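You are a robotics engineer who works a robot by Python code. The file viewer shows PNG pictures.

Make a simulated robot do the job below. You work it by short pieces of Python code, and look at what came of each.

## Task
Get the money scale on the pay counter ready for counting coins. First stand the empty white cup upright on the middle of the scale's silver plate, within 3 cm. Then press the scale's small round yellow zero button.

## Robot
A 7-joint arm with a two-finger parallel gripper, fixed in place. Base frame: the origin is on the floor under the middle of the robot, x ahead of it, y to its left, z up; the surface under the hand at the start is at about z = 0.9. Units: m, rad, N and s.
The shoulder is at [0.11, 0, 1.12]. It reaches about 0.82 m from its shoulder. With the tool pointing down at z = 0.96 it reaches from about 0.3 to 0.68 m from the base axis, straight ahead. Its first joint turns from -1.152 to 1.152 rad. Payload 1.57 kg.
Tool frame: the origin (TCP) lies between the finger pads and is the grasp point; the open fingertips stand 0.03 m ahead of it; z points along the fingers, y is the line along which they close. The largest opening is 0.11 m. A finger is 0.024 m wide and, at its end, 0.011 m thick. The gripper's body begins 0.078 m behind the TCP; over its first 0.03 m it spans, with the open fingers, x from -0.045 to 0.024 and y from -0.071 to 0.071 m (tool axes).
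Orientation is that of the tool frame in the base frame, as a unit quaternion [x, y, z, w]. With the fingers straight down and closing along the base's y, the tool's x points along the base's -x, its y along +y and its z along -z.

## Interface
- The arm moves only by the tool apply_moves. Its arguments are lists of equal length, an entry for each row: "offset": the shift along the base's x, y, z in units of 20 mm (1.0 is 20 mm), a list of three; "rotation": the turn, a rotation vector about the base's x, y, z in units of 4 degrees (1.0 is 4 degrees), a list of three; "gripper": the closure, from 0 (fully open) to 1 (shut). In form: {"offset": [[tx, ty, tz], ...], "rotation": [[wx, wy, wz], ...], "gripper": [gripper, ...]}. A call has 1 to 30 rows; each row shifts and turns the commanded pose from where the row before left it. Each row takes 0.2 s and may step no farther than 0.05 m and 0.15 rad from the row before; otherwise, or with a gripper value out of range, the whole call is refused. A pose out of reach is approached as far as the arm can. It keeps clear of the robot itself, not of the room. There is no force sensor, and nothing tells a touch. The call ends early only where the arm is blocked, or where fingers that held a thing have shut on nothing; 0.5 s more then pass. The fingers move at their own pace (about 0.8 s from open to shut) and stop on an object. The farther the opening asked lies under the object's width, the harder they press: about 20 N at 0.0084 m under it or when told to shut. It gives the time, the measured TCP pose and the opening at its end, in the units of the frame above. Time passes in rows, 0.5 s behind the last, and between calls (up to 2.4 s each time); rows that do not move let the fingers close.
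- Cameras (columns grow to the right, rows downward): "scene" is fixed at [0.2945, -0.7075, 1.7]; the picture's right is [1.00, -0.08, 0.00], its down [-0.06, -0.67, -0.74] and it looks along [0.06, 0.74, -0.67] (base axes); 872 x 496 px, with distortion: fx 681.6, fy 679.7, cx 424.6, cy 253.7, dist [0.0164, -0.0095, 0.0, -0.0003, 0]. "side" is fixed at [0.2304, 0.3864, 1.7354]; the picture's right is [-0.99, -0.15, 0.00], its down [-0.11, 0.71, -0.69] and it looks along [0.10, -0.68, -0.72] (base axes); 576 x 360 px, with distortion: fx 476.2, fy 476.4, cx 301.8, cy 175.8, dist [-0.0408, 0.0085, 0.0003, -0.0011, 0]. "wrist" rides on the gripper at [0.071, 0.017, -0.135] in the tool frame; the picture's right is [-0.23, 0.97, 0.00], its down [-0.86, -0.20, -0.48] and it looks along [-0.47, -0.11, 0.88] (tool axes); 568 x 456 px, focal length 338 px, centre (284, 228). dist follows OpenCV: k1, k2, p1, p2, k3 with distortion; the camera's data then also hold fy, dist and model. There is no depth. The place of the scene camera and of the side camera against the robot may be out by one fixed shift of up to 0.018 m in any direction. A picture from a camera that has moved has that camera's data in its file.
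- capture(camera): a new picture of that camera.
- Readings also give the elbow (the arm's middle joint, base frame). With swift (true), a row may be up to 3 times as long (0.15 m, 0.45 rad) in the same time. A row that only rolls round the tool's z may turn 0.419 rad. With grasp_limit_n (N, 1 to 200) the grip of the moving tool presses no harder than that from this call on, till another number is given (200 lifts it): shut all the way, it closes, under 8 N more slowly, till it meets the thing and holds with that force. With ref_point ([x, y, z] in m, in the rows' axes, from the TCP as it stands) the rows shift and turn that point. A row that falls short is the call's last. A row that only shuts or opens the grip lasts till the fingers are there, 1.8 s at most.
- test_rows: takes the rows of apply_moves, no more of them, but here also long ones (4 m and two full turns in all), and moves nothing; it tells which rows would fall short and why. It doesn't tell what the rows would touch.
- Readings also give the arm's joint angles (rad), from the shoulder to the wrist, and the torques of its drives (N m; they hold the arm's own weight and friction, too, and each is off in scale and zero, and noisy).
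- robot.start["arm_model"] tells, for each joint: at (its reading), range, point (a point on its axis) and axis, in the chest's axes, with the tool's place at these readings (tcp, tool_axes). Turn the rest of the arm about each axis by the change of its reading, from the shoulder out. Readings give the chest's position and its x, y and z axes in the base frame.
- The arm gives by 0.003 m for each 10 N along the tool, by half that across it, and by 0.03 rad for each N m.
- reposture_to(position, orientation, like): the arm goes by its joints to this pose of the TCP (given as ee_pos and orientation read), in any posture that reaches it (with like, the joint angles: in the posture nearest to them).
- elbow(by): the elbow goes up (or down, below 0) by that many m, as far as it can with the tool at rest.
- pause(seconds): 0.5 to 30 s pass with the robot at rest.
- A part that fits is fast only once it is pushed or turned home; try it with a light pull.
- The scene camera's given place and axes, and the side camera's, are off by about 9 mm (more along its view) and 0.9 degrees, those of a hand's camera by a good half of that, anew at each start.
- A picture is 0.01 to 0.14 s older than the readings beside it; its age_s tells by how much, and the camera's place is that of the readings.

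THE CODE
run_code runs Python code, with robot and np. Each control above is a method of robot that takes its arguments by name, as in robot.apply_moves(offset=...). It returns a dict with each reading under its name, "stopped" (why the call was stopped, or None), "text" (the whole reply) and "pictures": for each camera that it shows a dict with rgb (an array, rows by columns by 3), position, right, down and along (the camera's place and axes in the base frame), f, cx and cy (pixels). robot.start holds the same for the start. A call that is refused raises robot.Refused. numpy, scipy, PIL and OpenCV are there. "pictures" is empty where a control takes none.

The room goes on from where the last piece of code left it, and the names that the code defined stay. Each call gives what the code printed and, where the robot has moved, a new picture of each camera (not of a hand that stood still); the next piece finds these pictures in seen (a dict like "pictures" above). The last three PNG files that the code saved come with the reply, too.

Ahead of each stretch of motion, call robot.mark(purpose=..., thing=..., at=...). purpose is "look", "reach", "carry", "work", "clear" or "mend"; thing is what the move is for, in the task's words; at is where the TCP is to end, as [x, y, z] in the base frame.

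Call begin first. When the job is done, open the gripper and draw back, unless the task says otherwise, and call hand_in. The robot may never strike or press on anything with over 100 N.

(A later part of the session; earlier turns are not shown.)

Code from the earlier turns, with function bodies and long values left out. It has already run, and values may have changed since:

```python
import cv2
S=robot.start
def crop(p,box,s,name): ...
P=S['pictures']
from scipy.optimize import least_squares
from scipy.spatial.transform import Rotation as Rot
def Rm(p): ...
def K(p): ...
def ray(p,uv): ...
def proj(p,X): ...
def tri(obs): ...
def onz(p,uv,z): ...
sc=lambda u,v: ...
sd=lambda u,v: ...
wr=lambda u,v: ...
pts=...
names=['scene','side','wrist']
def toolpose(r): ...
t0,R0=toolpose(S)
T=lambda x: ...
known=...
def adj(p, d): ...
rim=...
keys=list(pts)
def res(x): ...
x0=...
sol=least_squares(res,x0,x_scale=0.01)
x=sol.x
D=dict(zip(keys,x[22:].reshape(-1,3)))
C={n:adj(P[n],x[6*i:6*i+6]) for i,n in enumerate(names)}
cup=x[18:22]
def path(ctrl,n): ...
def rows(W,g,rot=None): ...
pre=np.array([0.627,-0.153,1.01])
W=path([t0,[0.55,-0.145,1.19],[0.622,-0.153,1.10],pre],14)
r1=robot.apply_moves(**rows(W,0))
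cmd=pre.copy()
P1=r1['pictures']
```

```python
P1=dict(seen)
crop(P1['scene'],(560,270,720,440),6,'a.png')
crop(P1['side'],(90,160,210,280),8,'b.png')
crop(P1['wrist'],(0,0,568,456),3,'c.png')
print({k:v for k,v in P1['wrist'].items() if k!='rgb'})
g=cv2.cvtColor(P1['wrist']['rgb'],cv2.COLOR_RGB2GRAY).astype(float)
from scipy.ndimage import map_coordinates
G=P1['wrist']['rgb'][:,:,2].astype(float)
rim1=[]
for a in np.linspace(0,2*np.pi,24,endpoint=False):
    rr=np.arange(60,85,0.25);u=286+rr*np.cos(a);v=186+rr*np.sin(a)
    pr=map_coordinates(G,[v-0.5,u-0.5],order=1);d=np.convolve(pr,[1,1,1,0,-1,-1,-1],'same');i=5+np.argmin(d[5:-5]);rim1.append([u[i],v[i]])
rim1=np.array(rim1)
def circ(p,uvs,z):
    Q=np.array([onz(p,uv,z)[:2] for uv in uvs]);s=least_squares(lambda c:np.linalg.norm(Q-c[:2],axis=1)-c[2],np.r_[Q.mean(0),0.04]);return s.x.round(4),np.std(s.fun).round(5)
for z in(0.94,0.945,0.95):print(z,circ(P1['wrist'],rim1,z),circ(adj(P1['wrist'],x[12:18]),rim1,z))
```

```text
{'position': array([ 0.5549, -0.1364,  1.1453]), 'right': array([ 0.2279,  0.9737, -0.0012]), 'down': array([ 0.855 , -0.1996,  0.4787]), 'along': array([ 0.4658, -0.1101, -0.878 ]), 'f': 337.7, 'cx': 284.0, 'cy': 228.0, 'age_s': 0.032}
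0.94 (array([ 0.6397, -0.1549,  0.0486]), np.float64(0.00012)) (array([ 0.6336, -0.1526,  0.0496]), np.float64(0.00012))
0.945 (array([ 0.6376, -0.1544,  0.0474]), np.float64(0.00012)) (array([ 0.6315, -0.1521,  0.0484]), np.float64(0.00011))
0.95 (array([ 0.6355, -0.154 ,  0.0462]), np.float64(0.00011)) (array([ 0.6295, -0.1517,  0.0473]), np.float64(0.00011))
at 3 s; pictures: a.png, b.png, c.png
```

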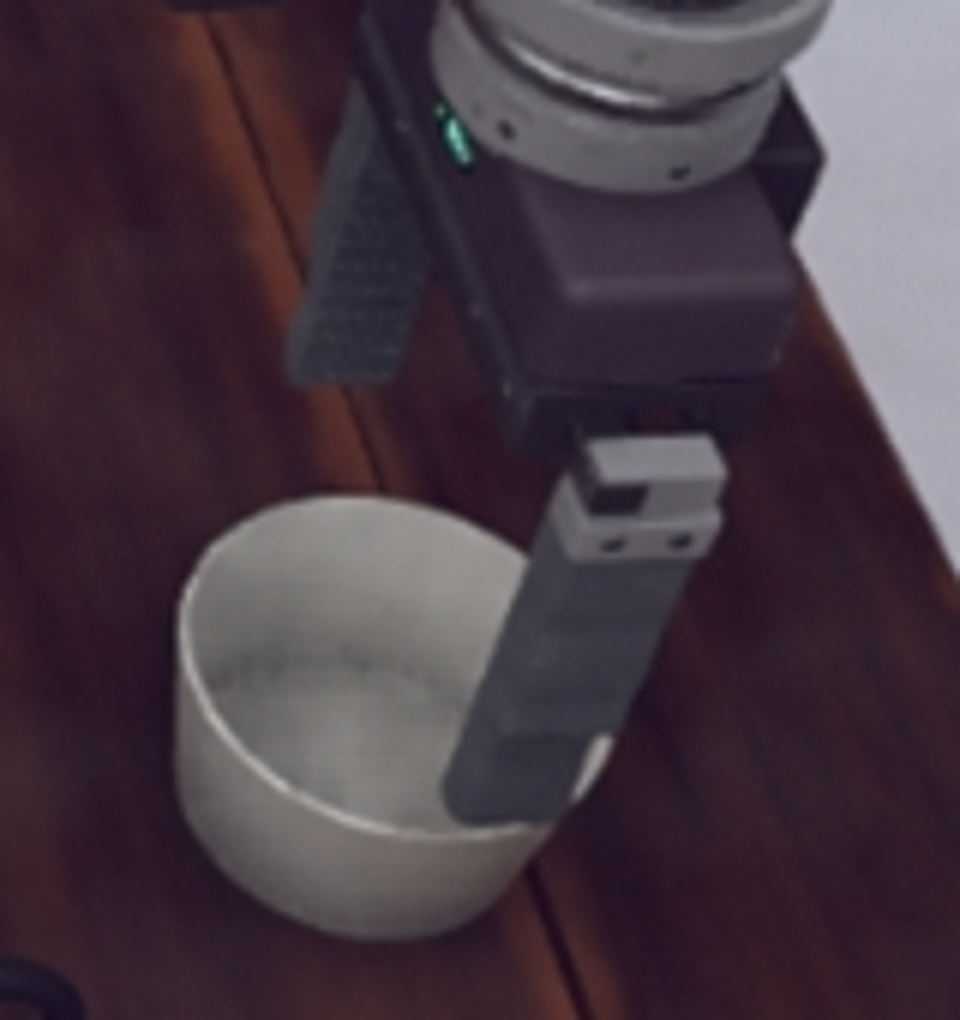

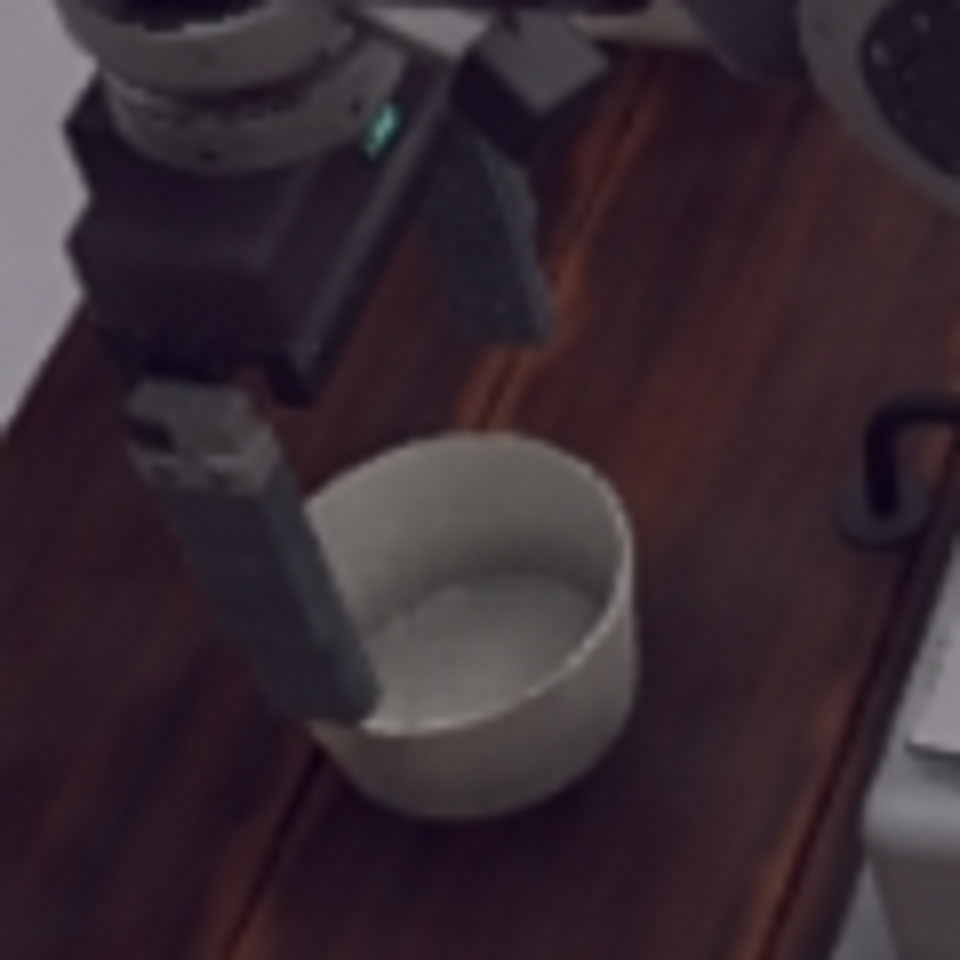

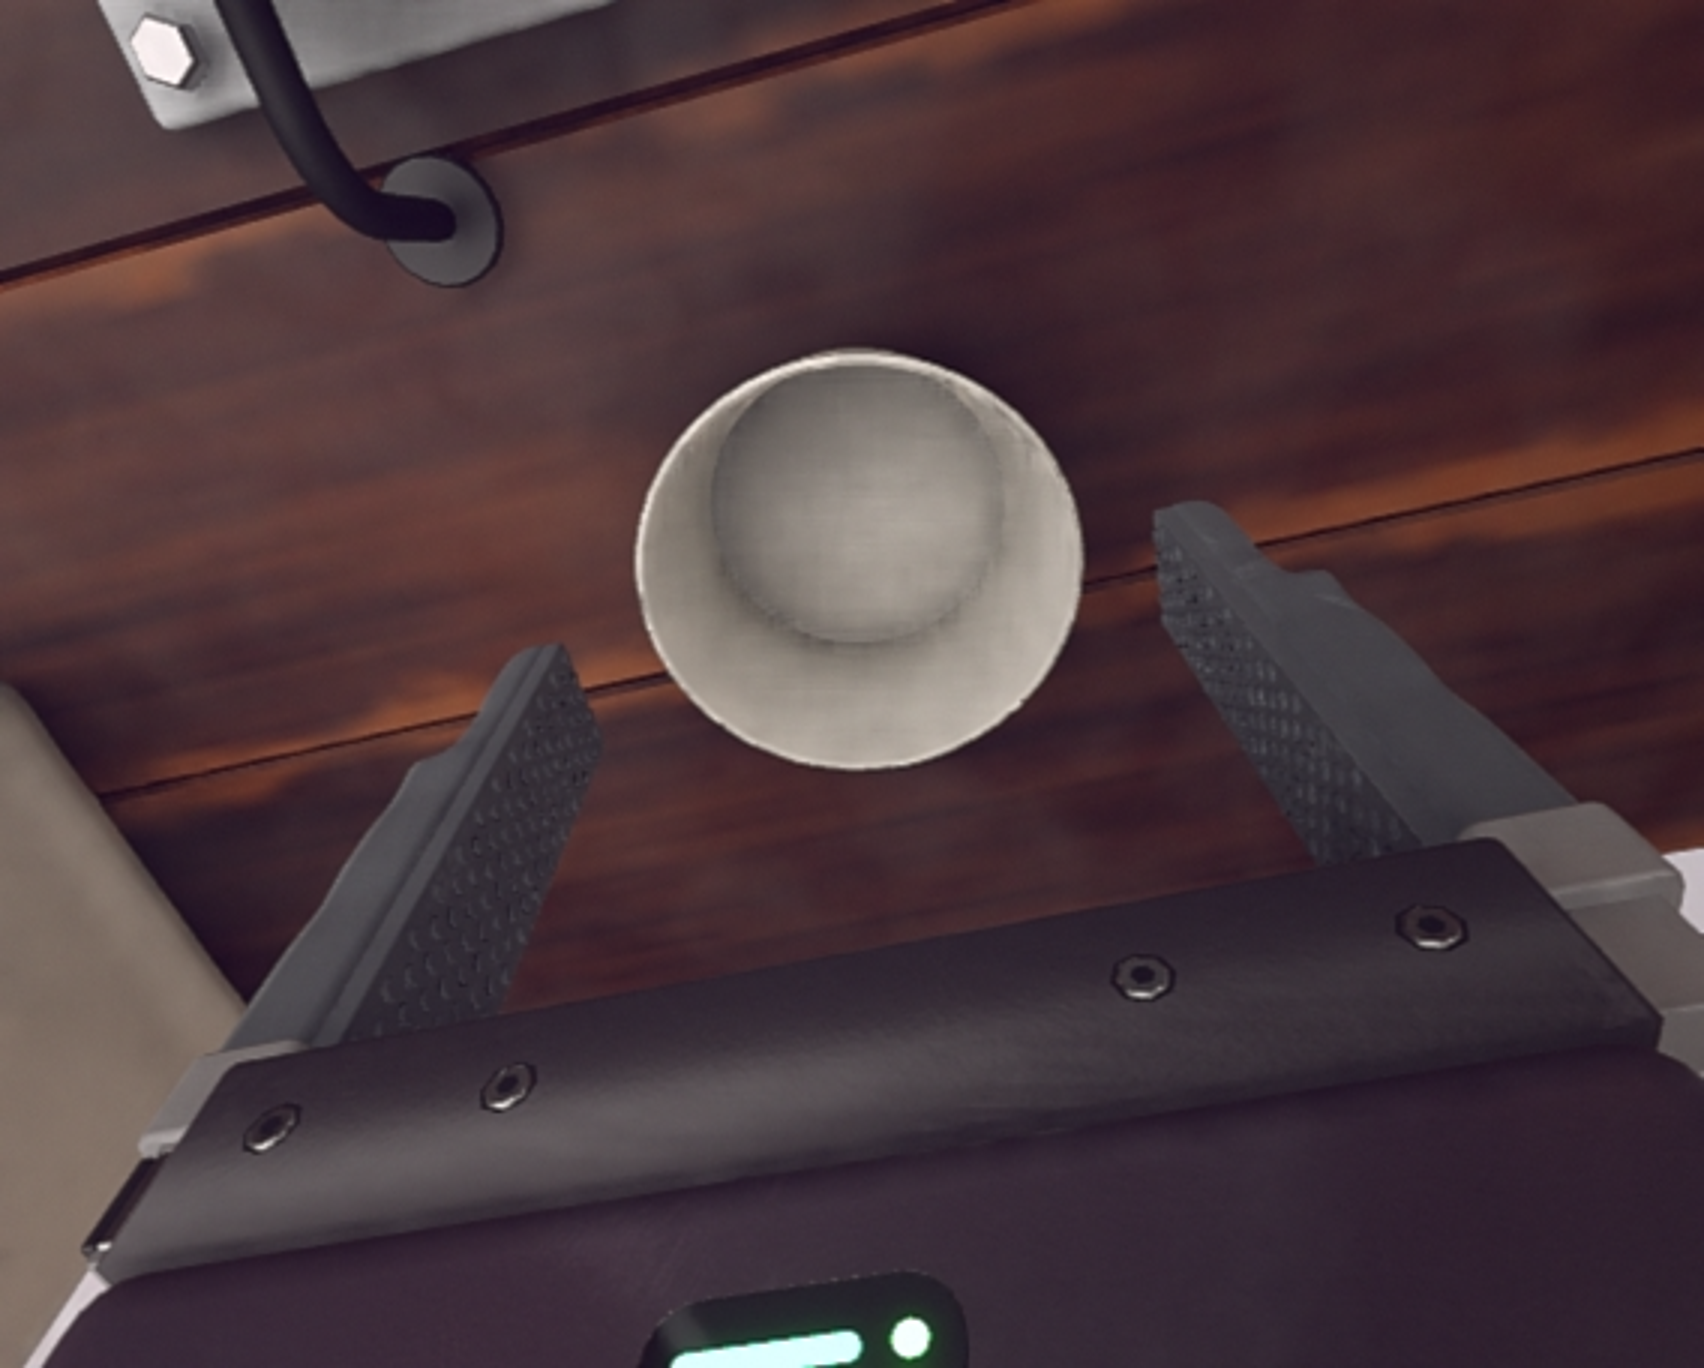

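```python
t1,R1=toolpose(r1);t1=(t1+cmd)/2
T1=lambda x:t1+R1@np.array(x)
known+= [('scene',T1([0,0.055,0.03]),np.array([560+345/6,270+386/6])),('scene',T1([0,-0.065,0.029]),np.array([560+510/6,270+823/6])),
('side',T1([0,-0.055,0.03]),np.array([90+497/8,160+342/8])),('side',T1([0,0.065,0.029]),np.array([90+315/8,160+720/8]))]
pts['base3']=(sc(980,752),None,None);pts['bolt3']=(sc(939,708),None,None)
extra=[('base3',P1['wrist'],np.array([163,133])/3),('bolt3',P1['wrist'],np.array([162,50])/3)]
keys=list(pts)
def res2(x):
    r=list(res(x));c=x[18:22];w=adj(P1['wrist'],x[12:18]);D=dict(zip(keys,x[22:].reshape(-1,3)))
    for uv in rim1[::2]:r.append((np.linalg.norm(onz(w,uv,c[2])[:2]-c[:2])-c[3]-0.0003)/0.0007)
    for k,p,uv in extra:r+=list((proj(adj(p,x[12:18]),D[k])[0]-uv)/1.5)
    return np.array(r)
sol=least_squares(res2,np.r_[x,[0.51,-0.28,0.9],[0.5,-0.27,0.905]],x_scale=0.01);x2=sol.x
print(sol.cost,x2[:18].reshape(3,6).round(4));print('cup',x2[18:22].round(4))
D=dict(zip(keys,x2[22:].reshape(-1,3)))
for k in keys:print(k,D[k].round(4))
print(np.sqrt(np.diag(np.linalg.inv(sol.jac.T@sol.jac)))[18:25].round(4))
C={n:adj(P[n],x2[6*i:6*i+6]) for i,n in enumerate(names)}
for n,X,uv in known: print(n,(proj(C[n],X)[0]-uv).round(1))
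```

```text
24.915163724259223 [[ 0.003  -0.0033  0.0089  0.0008 -0.0085  0.0237]
 [ 0.0044  0.002  -0.0032 -0.0018 -0.0055  0.0026]
 [-0.0007 -0.0064 -0.0093  0.0046 -0.0052 -0.0028]]
cup [ 0.6299 -0.1522  0.9478  0.0479]
A [ 0.337  -0.0941  0.9881]
B [ 0.4809 -0.0939  0.9882]
C [ 0.4816 -0.2428  0.9883]
D [ 0.3374 -0.2425  0.9879]
btn [ 0.296  -0.1083  0.9967]
L1 [ 0.2717 -0.1437  0.9828]
L2 [ 0.3111 -0.1436  0.9829]
L3 [ 0.3114 -0.2535  0.9826]
L4 [ 0.2719 -0.2538  0.9829]
base1 [ 0.2518 -0.0591  0.9012]
base2 [ 0.5113 -0.0594  0.9011]
base3 [ 0.5122 -0.2785  0.9008]
bolt3 [ 0.5002 -0.2667  0.9081]
[0.0007 0.0007 0.0013 0.0002 0.0008 0.001  0.0012]
scene [-0.4 -0.5]
scene [0.3 0.3]
side [0.  0.4]
side [-0.4  0.5]
wrist [-0.6  1.1]
wrist [-0.1  1.6]
wrist [ 0.8 -0.5]
wrist [1.  0.6]
scene [-0.5  0. ]
scene [-1.1 -0.8]
side [ 0.8 -0.7]
side [ 1.  -1.6]
at 3 s; pictures: none, as the robot has not moved
```

```python
gp=np.array([0.630,-0.1523,0.942])
robot.mark(purpose='reach',thing='empty white cup',at=gp.tolist())
W=path([cmd,[gp[0],gp[1],0.99],gp],6);W=np.vstack([W,gp])
r2=robot.apply_moves(**rows(W,[0]*6+[1]),grasp_limit_n=12);cmd=gp.copy()
print(r2['text'])
```

```text
time: 6.0
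ee_pos: [0.6299, -0.1535, 0.942]
orientation: [0.0, 1.0, 0.0, 0.0]
width: 0.0935
joint angles: [0.208, 1.07, 0.019, 0.941, -0.019, 1.131, -0.19]
joint torques: [0.02, -13.47, -0.85, -3.65, -0.52, 0.01, -0.02]
elbow: [0.4091, -0.0614, 1.257]
joints allow a turn about the tool's z of: [3.491, -3.316]
chest position: [0.1097, -0.0009, 1.1203]
chest axes: [[1.0, 0.0, 0.0], [0.0, 1.0, 0.0], [0.0, 0.0, 1.0]]
at 6 s; pictures: scene, wrist, side
```

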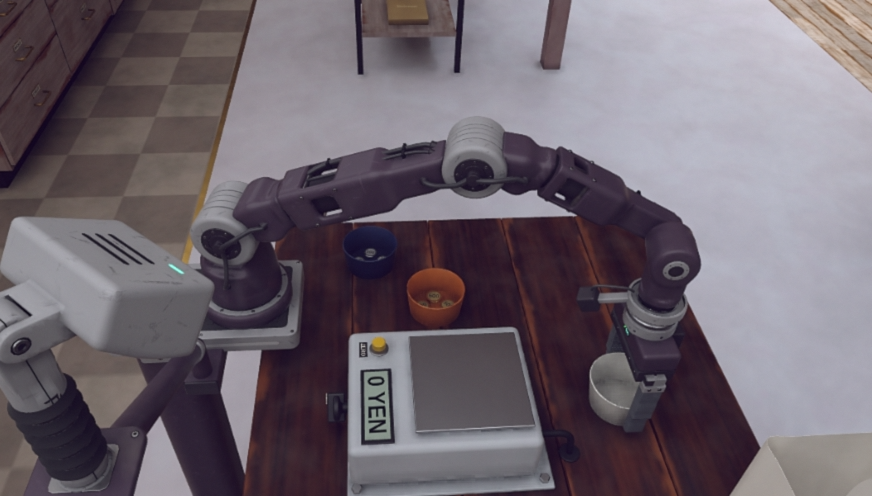

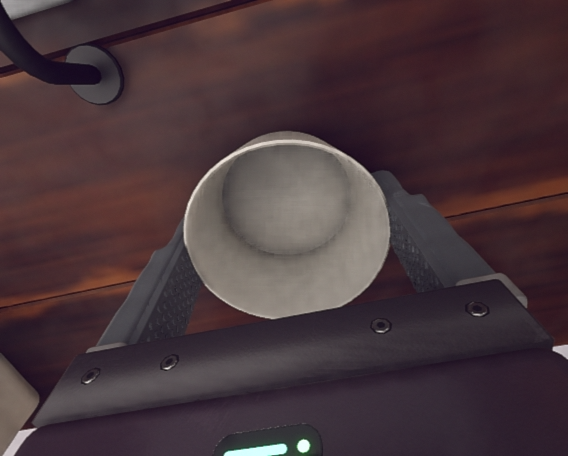

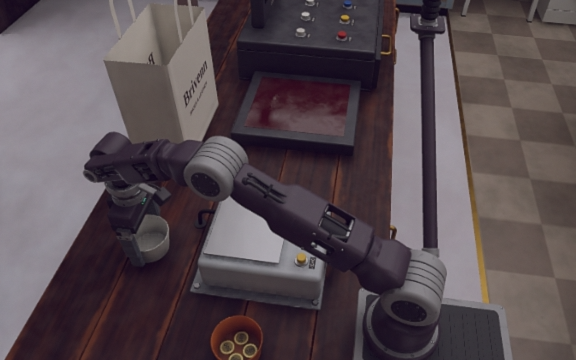

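```python
P2=dict(seen)
w0,w1,w2=[adj(p['wrist'],x2[12:18]) for p in(P,P1,P2)]
for z in(0.895,0.898,0.9,0.903):
    print(z,[onz(w,np.array(uv),z)[0].round(4) for w,uv in[(w0,(1010/3,667/3)),(w0,(1663/3,535/3)),(w1,(0,278/3)),(w1,(980/3,0)),(w2,(0,77)),(w2,(240,5))]])
over=np.array([0.409,-0.168,1.04])
W=path([cmd,[0.633,-0.152,1.06],[0.62,-0.153,1.14],[0.412,-0.168,1.13],over],18)
print(W.round(3))
print(robot.test_rows(**rows(W,1))['text'])
crop(P2['wrist'],(140,100,480,340),4,'c.png')
```

```text
0.895 [np.float64(0.5293), np.float64(0.5309), np.float64(0.5301), np.float64(0.5288), np.float64(0.5315), np.float64(0.53)]
0.898 [np.float64(0.5277), np.float64(0.5292), np.float64(0.5303), np.float64(0.529), np.float64(0.5318), np.float64(0.5303)]
0.9 [np.float64(0.5266), np.float64(0.5281), np.float64(0.5304), np.float64(0.5292), np.float64(0.5319), np.float64(0.5305)]
0.903 [np.float64(0.5249), np.float64(0.5264), np.float64(0.5306), np.float64(0.5294), np.float64(0.5322), np.float64(0.5308)]
[[ 0.63  -0.152  0.942]
 [ 0.63  -0.152  0.945]
 [ 0.63  -0.152  0.955]
 [ 0.63  -0.152  0.969]
 [ 0.629 -0.152  0.989]
 [ 0.627 -0.152  1.011]
 [ 0.62  -0.153  1.037]
 [ 0.608 -0.154  1.062]
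 [ 0.587 -0.155  1.084]
 [ 0.561 -0.157  1.098]
 [ 0.531 -0.159  1.105]
 [ 0.501 -0.162  1.106]
 [ 0.473 -0.164  1.102]
 [ 0.449 -0.165  1.093]
 [ 0.43  -0.167  1.08 ]
 [ 0.417 -0.167  1.066]
 [ 0.411 -0.168  1.052]
 [ 0.409 -0.168  1.043]
 [ 0.409 -0.168  1.04 ]]
every row is in reach
at 6 s; pictures: scene, wrist, side, c.png
```

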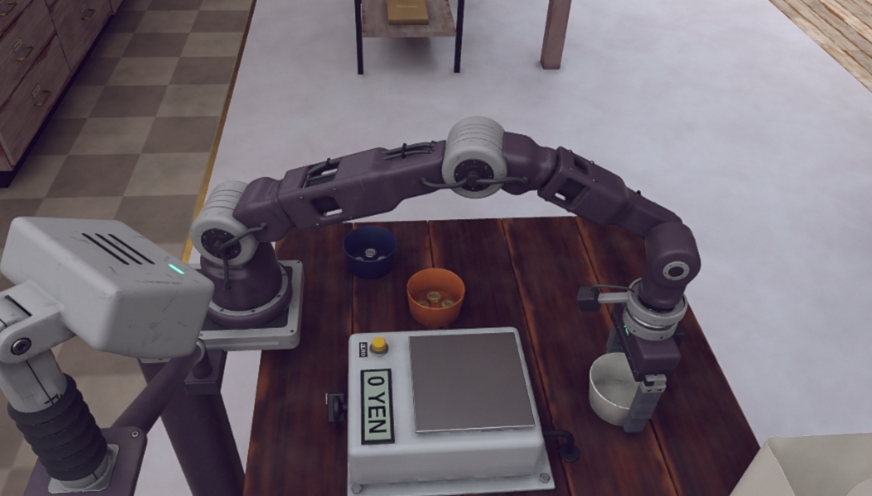

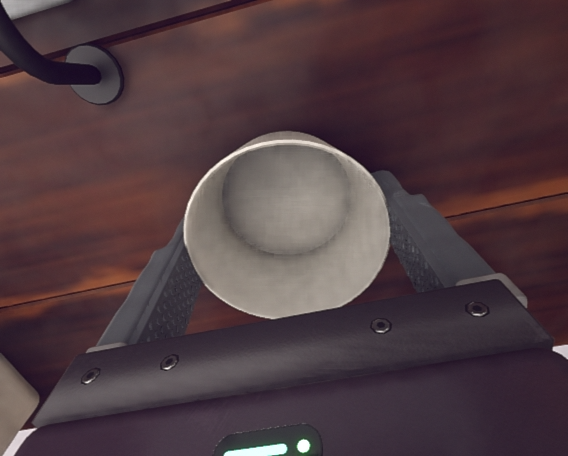

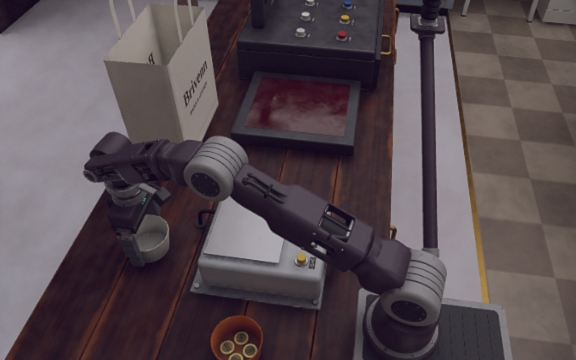

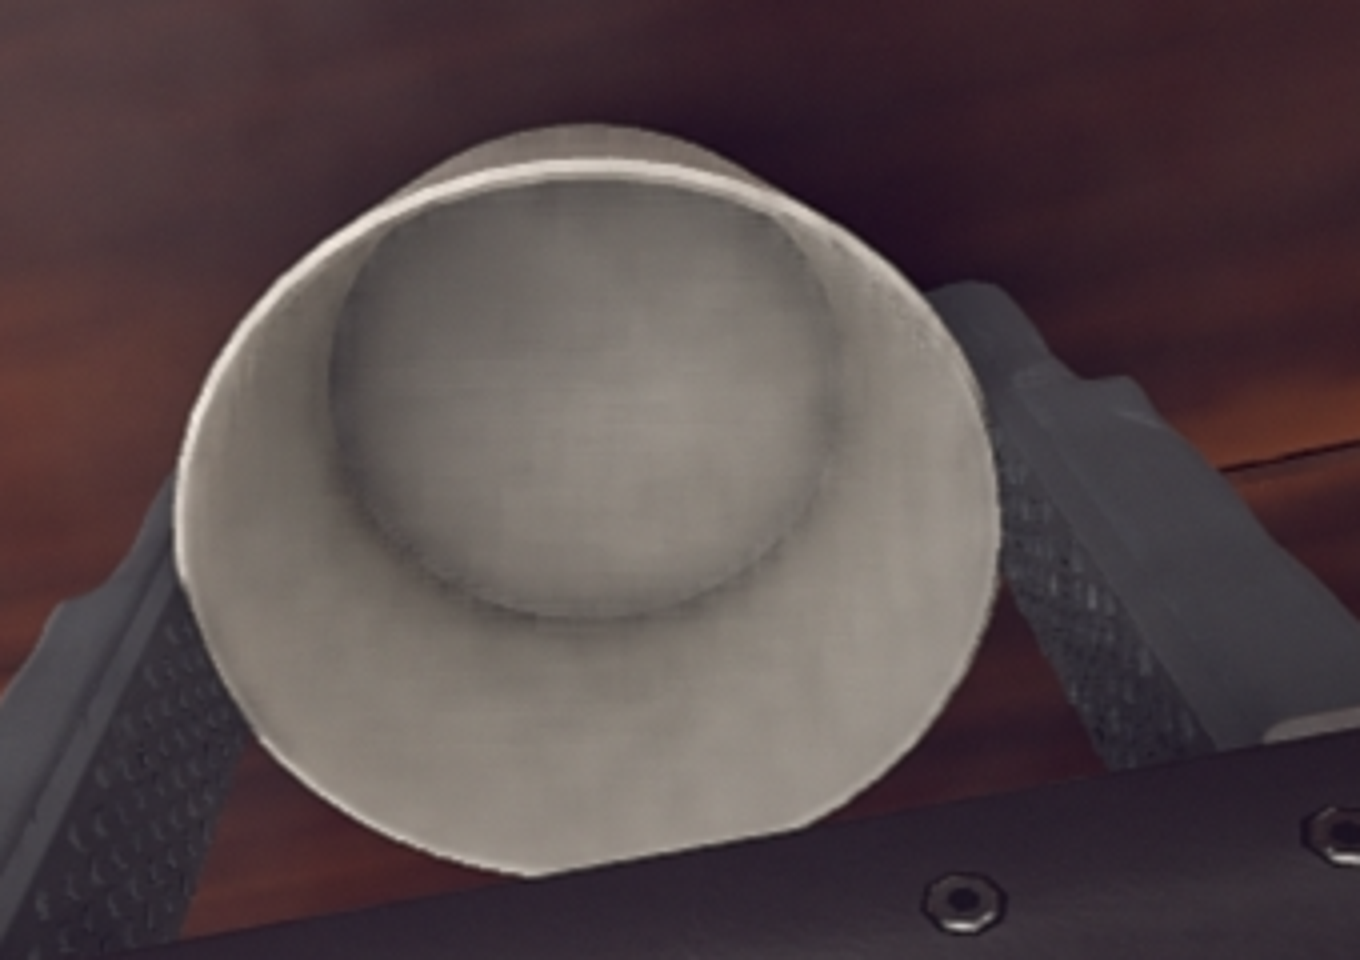

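```python
robot.mark(purpose='carry',thing='empty white cup',at=[0.409,-0.168,1.032])
r3=robot.apply_moves(**rows(W,1));cmd=over.copy()
print(r3['text'])
```

```text
time: 9.9
ee_pos: [0.4081, -0.1691, 1.0407]
orientation: [0.001, 1.0, 0.0, 0.0]
width: 0.0935
joint angles: [0.318, 0.363, -0.079, 1.962, 0.038, 0.819, -0.417]
joint torques: [0.05, -7.91, -0.64, -3.02, -0.42, 0.0, 0.0]
elbow: [0.2478, -0.049, 1.4248]
joints allow a turn about the tool's z of: [4.538, -3.142]
chest position: [0.1097, -0.0009, 1.1203]
chest axes: [[1.0, 0.0, 0.0], [0.0, 1.0, 0.0], [0.0, 0.0, 1.0]]
at 10 s; pictures: scene, wrist, side
```

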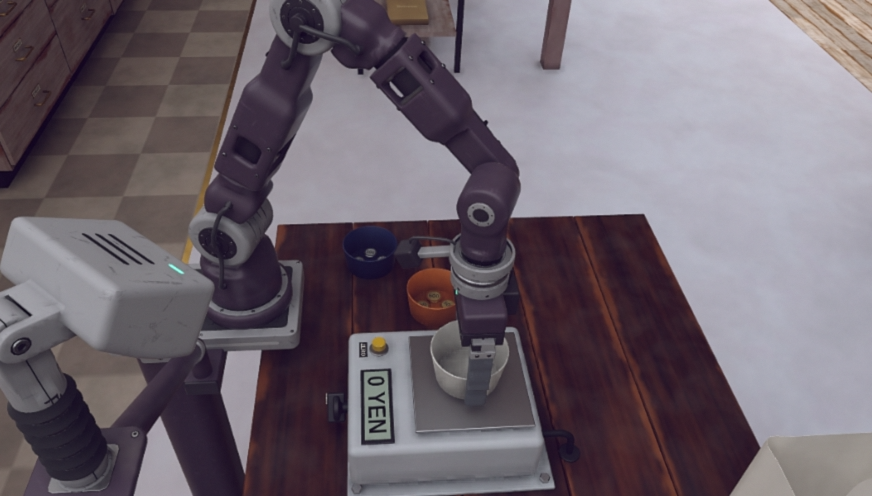

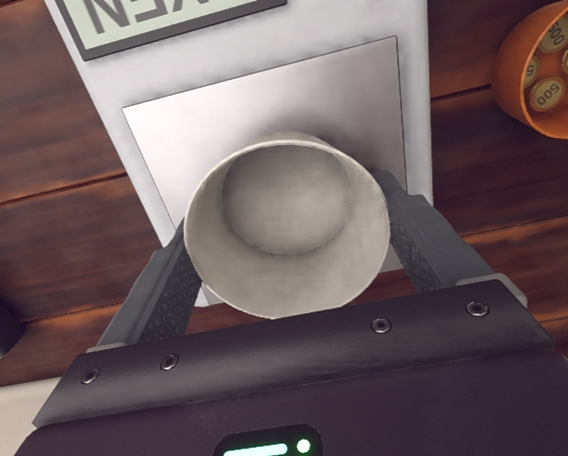

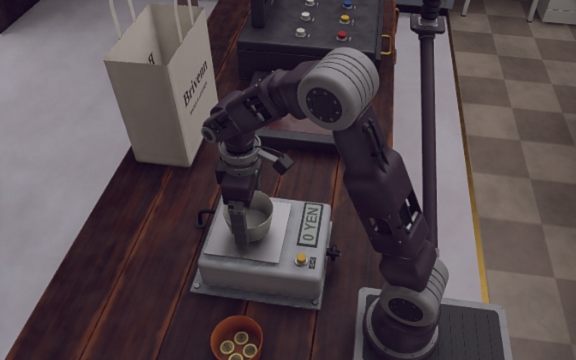

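```python
P3=dict(seen)
extra+=[('A',P3['wrist'],np.array([397,36])),('D',P3['wrist'],np.array([122,107.5])),('L3',P3['wrist'],np.array([84,61.5]))]
sol=least_squares(res2,x2,x_scale=0.01);x3=sol.x
print(sol.cost,x3[:18].reshape(3,6).round(4));print('cup',x3[18:22].round(4))
D=dict(zip(keys,x3[22:].reshape(-1,3)))
for k in keys:print(k,D[k].round(4))
print(sol.fun[-6:]*1.5)
C={n:adj(P[n],x3[6*i:6*i+6]) for i,n in enumerate(names)}
```

```text
29.043128876520772 [[ 0.005  -0.0027  0.0092  0.0004 -0.0063  0.0256]
 [ 0.0047  0.0031 -0.0018 -0.0037 -0.0047  0.004 ]
 [-0.0004 -0.0071 -0.0096  0.0071 -0.004   0.0004]]
cup [ 0.6295 -0.1522  0.9488  0.0477]
A [ 0.3374 -0.0948  0.9885]
B [ 0.4808 -0.0942  0.9888]
C [ 0.482  -0.243   0.9889]
D [ 0.338  -0.2432  0.9884]
btn [ 0.2962 -0.109   0.9971]
L1 [ 0.272  -0.1444  0.9833]
L2 [ 0.3113 -0.1443  0.9834]
L3 [ 0.3122 -0.2543  0.9832]
L4 [ 0.2725 -0.2545  0.9834]
base1 [ 0.252  -0.0602  0.9018]
base2 [ 0.5112 -0.0599  0.9018]
base3 [ 0.5125 -0.2785  0.9017]
bolt3 [ 0.5005 -0.2668  0.9089]
[-0.0291921  -1.89651007  0.18160477 -1.10572226  0.52366565 -1.78349022]
at 10 s; pictures: none, as the robot has not moved
```

```python
pl=np.array([0.4095,-0.168,1.0315])
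r4=robot.apply_moves(**rows(path([cmd,pl],3),1));cmd=pl.copy()
print(r4['text'])
robot.mark(purpose='clear',thing='empty white cup',at=pl.tolist())
r5=robot.apply_moves(offset=[[0,0,0]],rotation=[[0,0,0]],gripper=[0])
print(r5['text'])
```

```text
time: 10.7
ee_pos: [0.4094, -0.1693, 1.0337]
orientation: [0.001, 1.0, 0.0, 0.0]
width: 0.0935
joint angles: [0.321, 0.382, -0.079, 1.97, 0.042, 0.791, -0.421]
joint torques: [-0.39, -7.26, -0.76, -2.69, -0.45, -0.1, 0.03]
elbow: [0.2518, -0.0493, 1.4219]
joints allow a turn about the tool's z of: [4.538, -3.142]
chest position: [0.1097, -0.0009, 1.1203]
chest axes: [[1.0, 0.0, 0.0], [0.0, 1.0, 0.0], [0.0, 0.0, 1.0]]
time: 11.3
ee_pos: [0.4091, -0.1693, 1.0307]
orientation: [0.001, 1.0, 0.0, 0.0]
width: 0.1096
joint angles: [0.321, 0.384, -0.079, 1.974, 0.042, 0.785, -0.421]
joint torques: [0.0, -7.66, -0.49, -2.99, -0.41, -0.01, 0.01]
elbow: [0.2522, -0.0515, 1.4204]
joints allow a turn about the tool's z of: [4.538, -3.142]
chest position: [0.1097, -0.0009, 1.1203]
chest axes: [[1.0, 0.0, 0.0], [0.0, 1.0, 0.0], [0.0, 0.0, 1.0]]
at 11 s; pictures: scene, wrist, side
```

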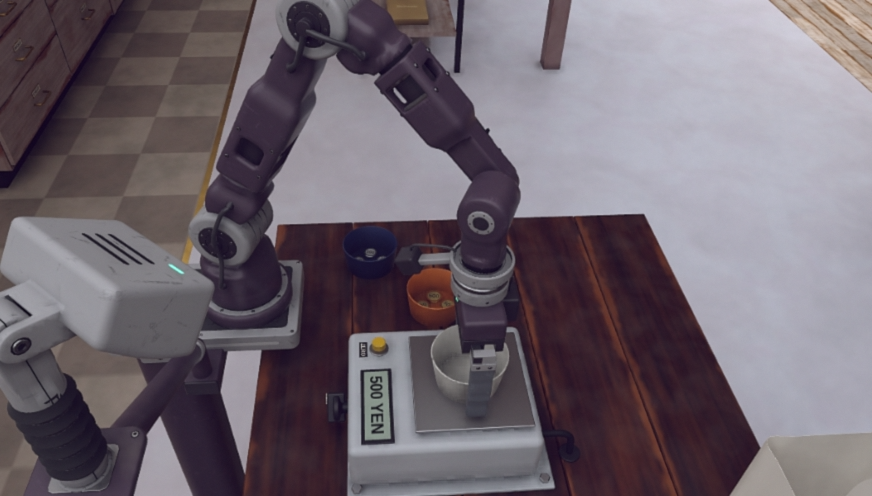

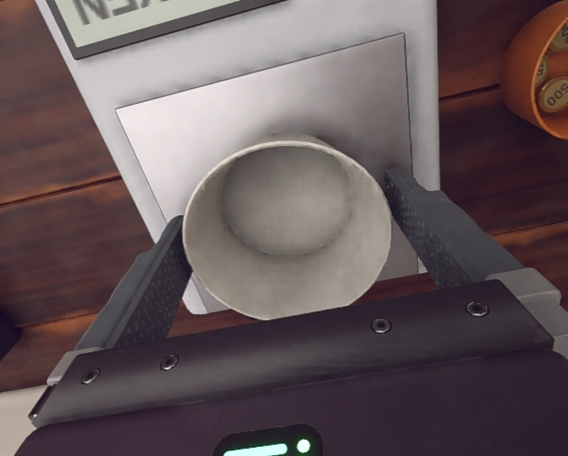

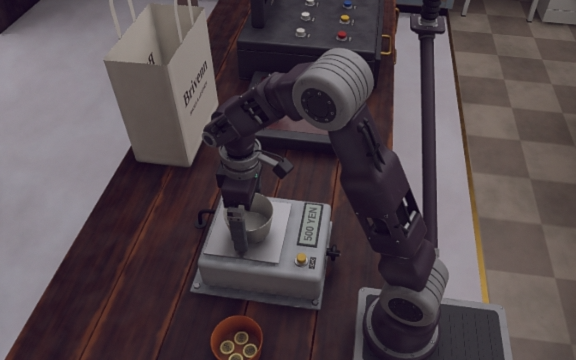

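```python
pb=np.array([0.2965,-0.1085,1.045])
W=path([cmd,[0.4095,-0.168,1.11],[0.42,-0.173,1.16],[0.2965,-0.1085,1.15],pb],15)
gr=np.clip((np.arange(1,16)-6)/5,0,1)
print(np.c_[W[1:],gr].round(3))
print(robot.test_rows(**rows(np.vstack([W,[pb[0],pb[1],1.018]]),np.r_[gr,1]))['text'])
```

```text
[[ 0.41  -0.168  1.035  0.   ]
 [ 0.41  -0.168  1.044  0.   ]
 [ 0.41  -0.168  1.058  0.   ]
 [ 0.409 -0.168  1.076  0.   ]
 [ 0.406 -0.166  1.098  0.   ]
 [ 0.396 -0.161  1.118  0.   ]
 [ 0.377 -0.151  1.13   0.2  ]
 [ 0.354 -0.139  1.13   0.4  ]
 [ 0.334 -0.128  1.12   0.6  ]
 [ 0.317 -0.119  1.106  0.8  ]
 [ 0.306 -0.113  1.088  1.   ]
 [ 0.3   -0.11   1.071  1.   ]
 [ 0.297 -0.109  1.057  1.   ]
 [ 0.297 -0.109  1.048  1.   ]
 [ 0.296 -0.108  1.045  1.   ]]
every row is in reach
at 11 s; pictures: scene, wrist, side
```

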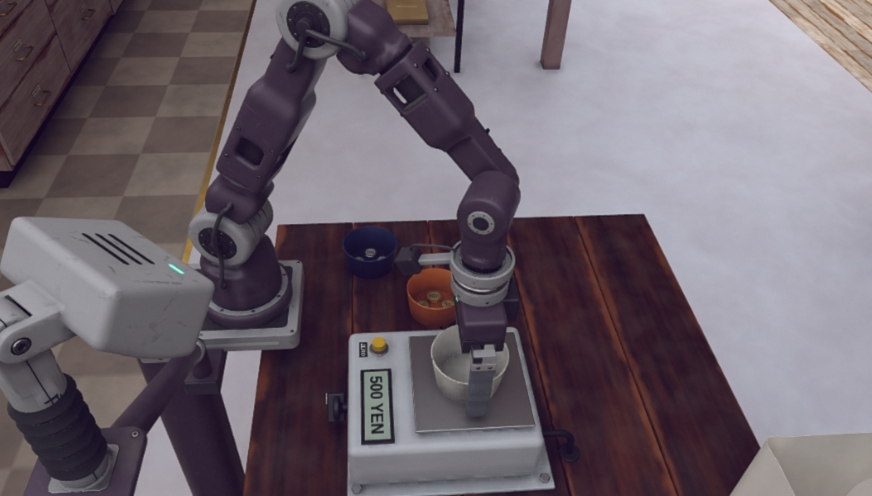

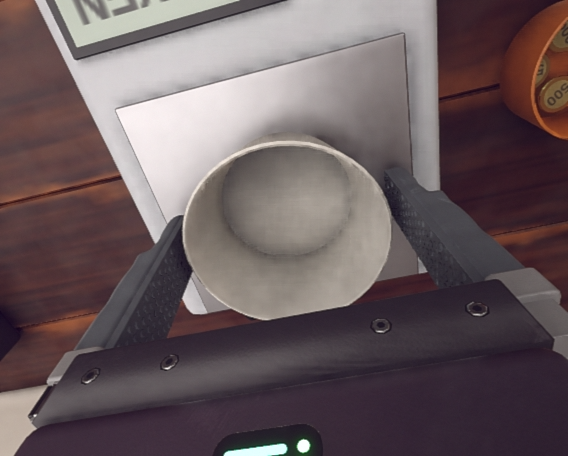

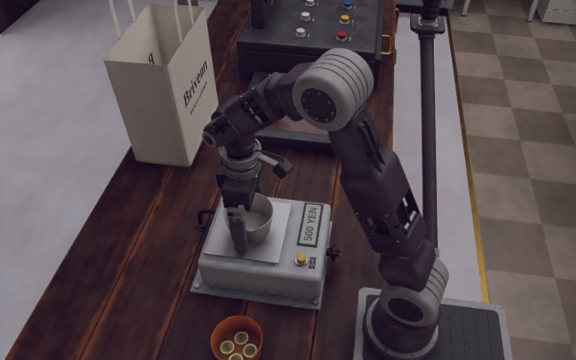

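```python
robot.mark(purpose='reach',thing='yellow zero button',at=pb.tolist())
r6=robot.apply_moves(**rows(W,gr));cmd=pb.copy()
print(r6['text'])
P6={n:robot.capture(camera=n)['pictures'][n] for n in names}
crop(P6['scene'],(330,280,430,380),8,'a.png')
crop(P6['side'],(260,210,340,290),10,'b.png')
crop(P6['wrist'],(180,80,400,300),4,'c.png')
```

```text
time: 14.8
ee_pos: [0.2969, -0.1104, 1.0472]
orientation: [0.001, 1.0, 0.001, 0.0]
width: 0.0467
joint angles: [0.262, 0.03, -0.063, 2.429, 0.005, 0.682, -0.328]
joint torques: [-0.16, -4.05, -0.32, -2.79, -0.25, -0.07, -0.02]
elbow: [0.1433, -0.0116, 1.4567]
joints allow a turn about the tool's z of: [3.316, -2.618]
chest position: [0.1097, -0.0009, 1.1203]
chest axes: [[1.0, 0.0, 0.0], [0.0, 1.0, 0.0], [0.0, 0.0, 1.0]]
at 15 s; pictures: scene, wrist, side, a.png, b.png, c.png
```

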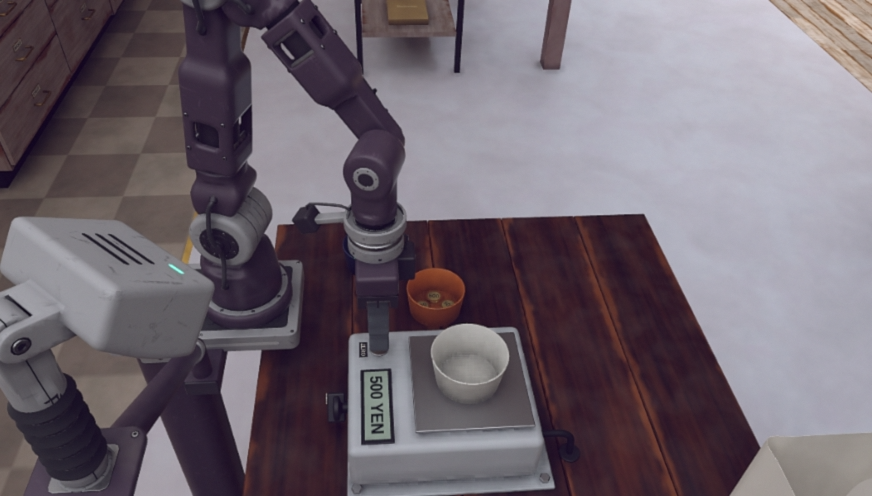

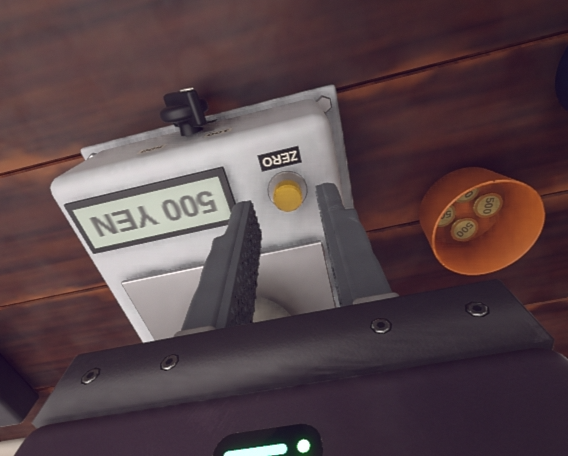

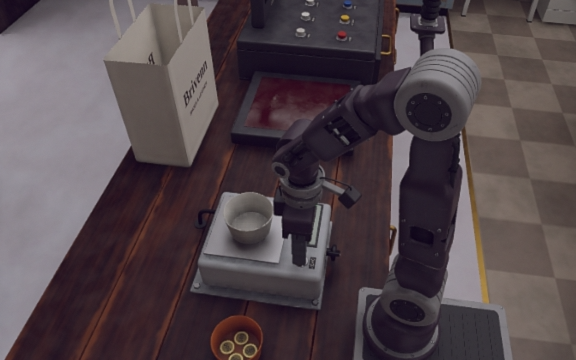

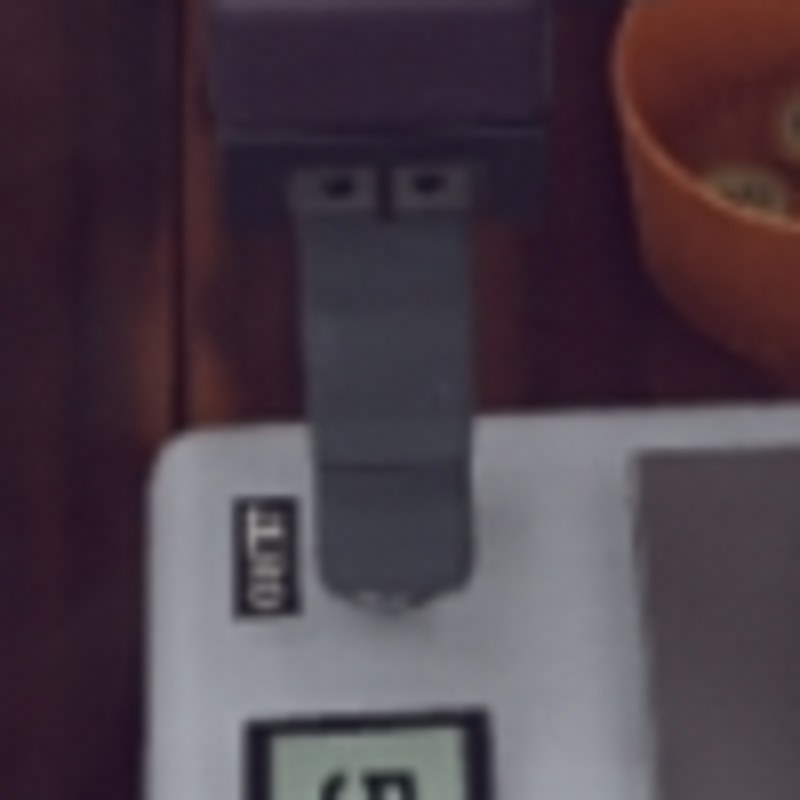

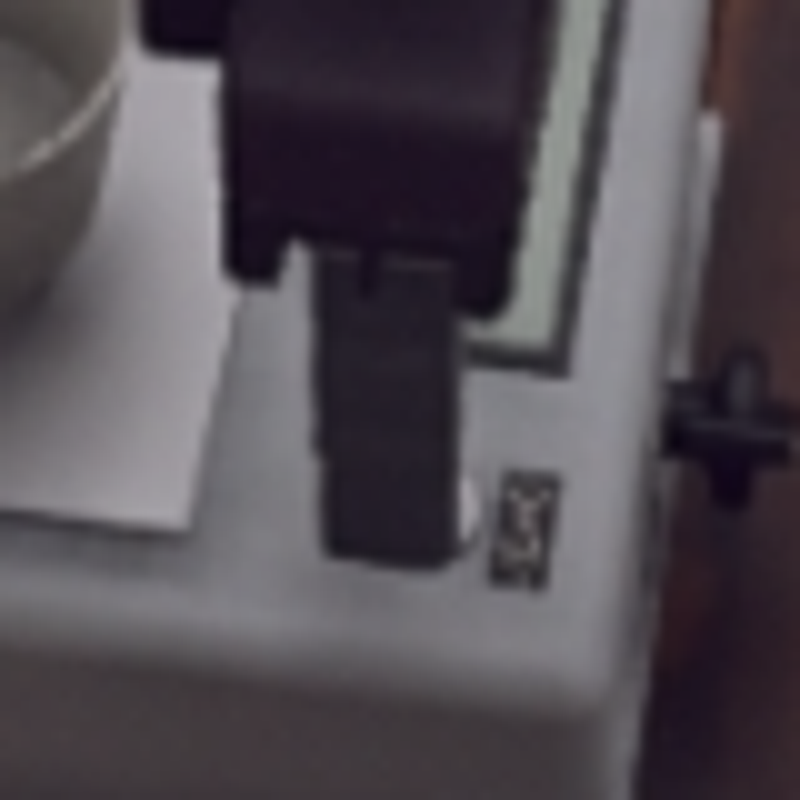

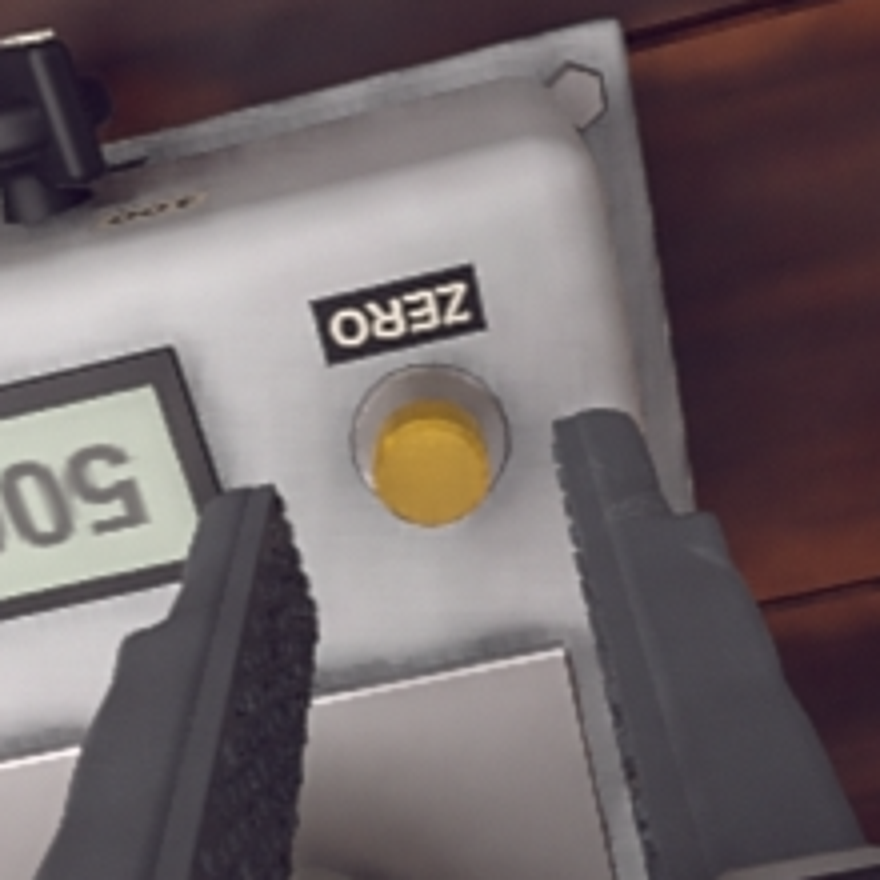

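```python
extra+=[('btn',P6['wrist'],np.array([180+432/4,80+472/4])),('A',P6['wrist'],np.array([180+566/4,80+651/4])),('L1',P6['wrist'],np.array([180+173/4,80+347/4])),('base1',P6['wrist'],np.array([180+620/4,80+17/4]))]
sol=least_squares(res2,x3,x_scale=0.01);x4=sol.x
D=dict(zip(keys,x4[22:].reshape(-1,3)));print(sol.cost,D['btn'],D['A'],sol.fun[-8:]*1.5)
print(onz(adj(P6['wrist'],x4[12:18]),extra[-4][2],D['btn'][2]))
r7=robot.apply_moves(offset=[[0,0,0]],rotation=[[0,0,0]],gripper=[1])
print(r7['text'])
```

```text
31.315246503980877 [ 0.2966369  -0.10851992  0.99758155] [ 0.33788047 -0.09457691  0.98894098] [-0.67421628 -0.55314429 -1.20368462 -1.01139974 -0.2607162  -1.01280802
 -0.71481336 -0.19920171]
[ 0.29708991 -0.10820137  0.99758155]
time: 16.6
ee_pos: [0.2968, -0.1105, 1.0469]
orientation: [0.001, 1.0, 0.001, 0.0]
width: 0.0
joint angles: [0.262, 0.03, -0.063, 2.431, 0.007, 0.681, -0.328]
joint torques: [0.07, -3.94, -0.32, -2.93, -0.34, 0.03, -0.03]
elbow: [0.1433, -0.0116, 1.4567]
joints allow a turn about the tool's z of: [3.316, -2.618]
chest position: [0.1097, -0.0009, 1.1203]
chest axes: [[1.0, 0.0, 0.0], [0.0, 1.0, 0.0], [0.0, 0.0, 1.0]]
at 17 s; pictures: scene, wrist, side
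```

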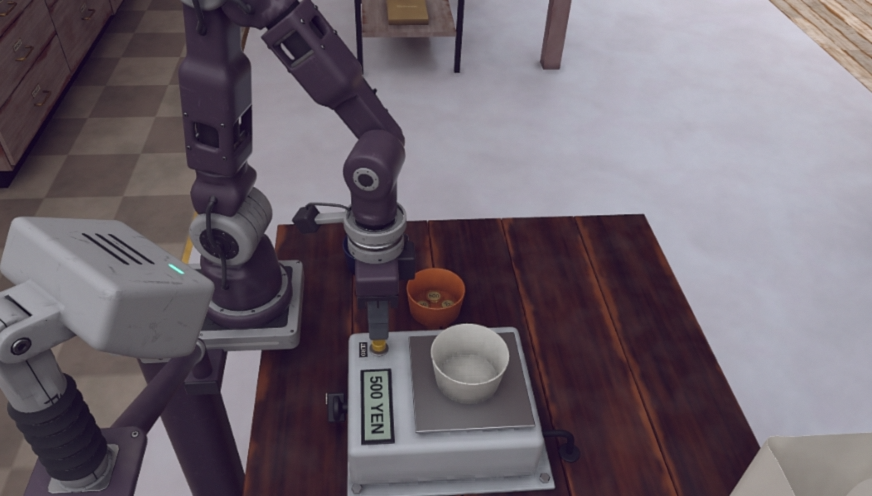

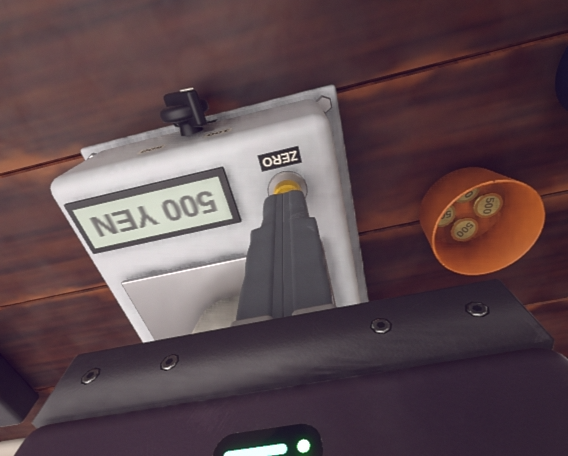

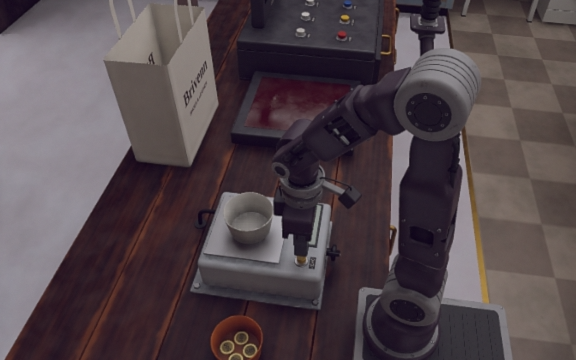

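```python
pp=np.array([0.2968,-0.1075,1.0195])
robot.mark(purpose='work',thing='yellow zero button',at=pp.tolist())
r8=robot.apply_moves(**rows(path([cmd,pp],5),1));cmd=pp.copy()
print(r8['text'])
```

```text
time: 18.0
ee_pos: [0.2957, -0.1094, 1.0258]
orientation: [0.001, 1.0, 0.001, -0.002]
width: 0.0
joint angles: [0.258, 0.091, -0.063, 2.477, 0.012, 0.578, -0.33]
joint torques: [-0.14, -0.33, -0.16, -1.3, 0.08, -0.85, 0.0]
elbow: [0.1632, -0.0154, 1.4523]
joints allow a turn about the tool's z of: [5.061, -2.793]
chest position: [0.1095, -0.0008, 1.1203]
chest axes: [[1.0, 0.0, 0.0002], [0.0, 1.0, -0.0001], [-0.0002, 0.0001, 1.0]]
at 18 s; pictures: scene, wrist, side
```

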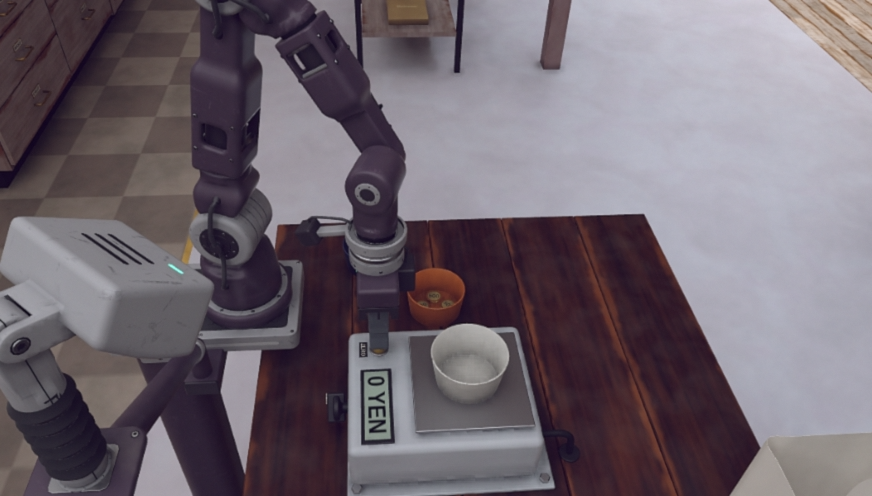

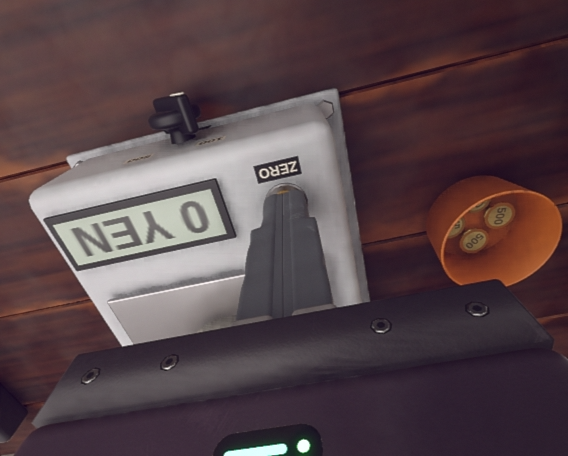

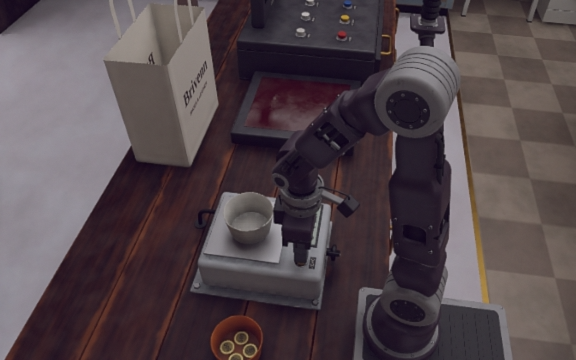

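```python
up=np.array([0.305,-0.108,1.17])
robot.mark(purpose='clear',thing='yellow zero button',at=up.tolist())
r9=robot.apply_moves(**rows(path([cmd,[cmd[0],cmd[1],1.11],up],9),[1,1,1,0,0,0,0,0,0]),grasp_limit_n=200);cmd=up.copy()
print(r9['text'])
P9={n:robot.capture(camera=n)['pictures'][n] for n in names}
C={n:adj(P[n],x4[6*i:6*i+6]) for i,n in enumerate(names)}
print('cup',circ(C['scene'],np.array([(431,351),(467,324),(509,356),(472,384)],float),1.04),'plate',np.mean([D[k] for k in 'ABCD'],0))
crop(P9['scene'],(310,260,600,496),4,'a.png')
```

```text
time: 20.3
ee_pos: [0.3056, -0.1081, 1.1713]
orientation: [0.001, 1.0, -0.001, 0.0]
width: 0.1099
joint angles: [0.236, -0.145, -0.049, 2.025, -0.01, 1.264, -0.279]
joint torques: [0.29, -3.16, -0.43, -3.53, -0.57, -0.06, -0.05]
elbow: [0.0867, 0.0014, 1.4555]
joints allow a turn about the tool's z of: [3.316, -2.793]
chest position: [0.1097, -0.0009, 1.1203]
chest axes: [[1.0, 0.0, 0.0], [0.0, 1.0, 0.0], [0.0, 0.0, 1.0]]
cup (array([ 0.4082, -0.1678,  0.0475]), np.float64(0.00039)) plate [ 0.40965111 -0.16847716  0.98903037]
at 20 s; pictures: scene, wrist, side, a.png
```

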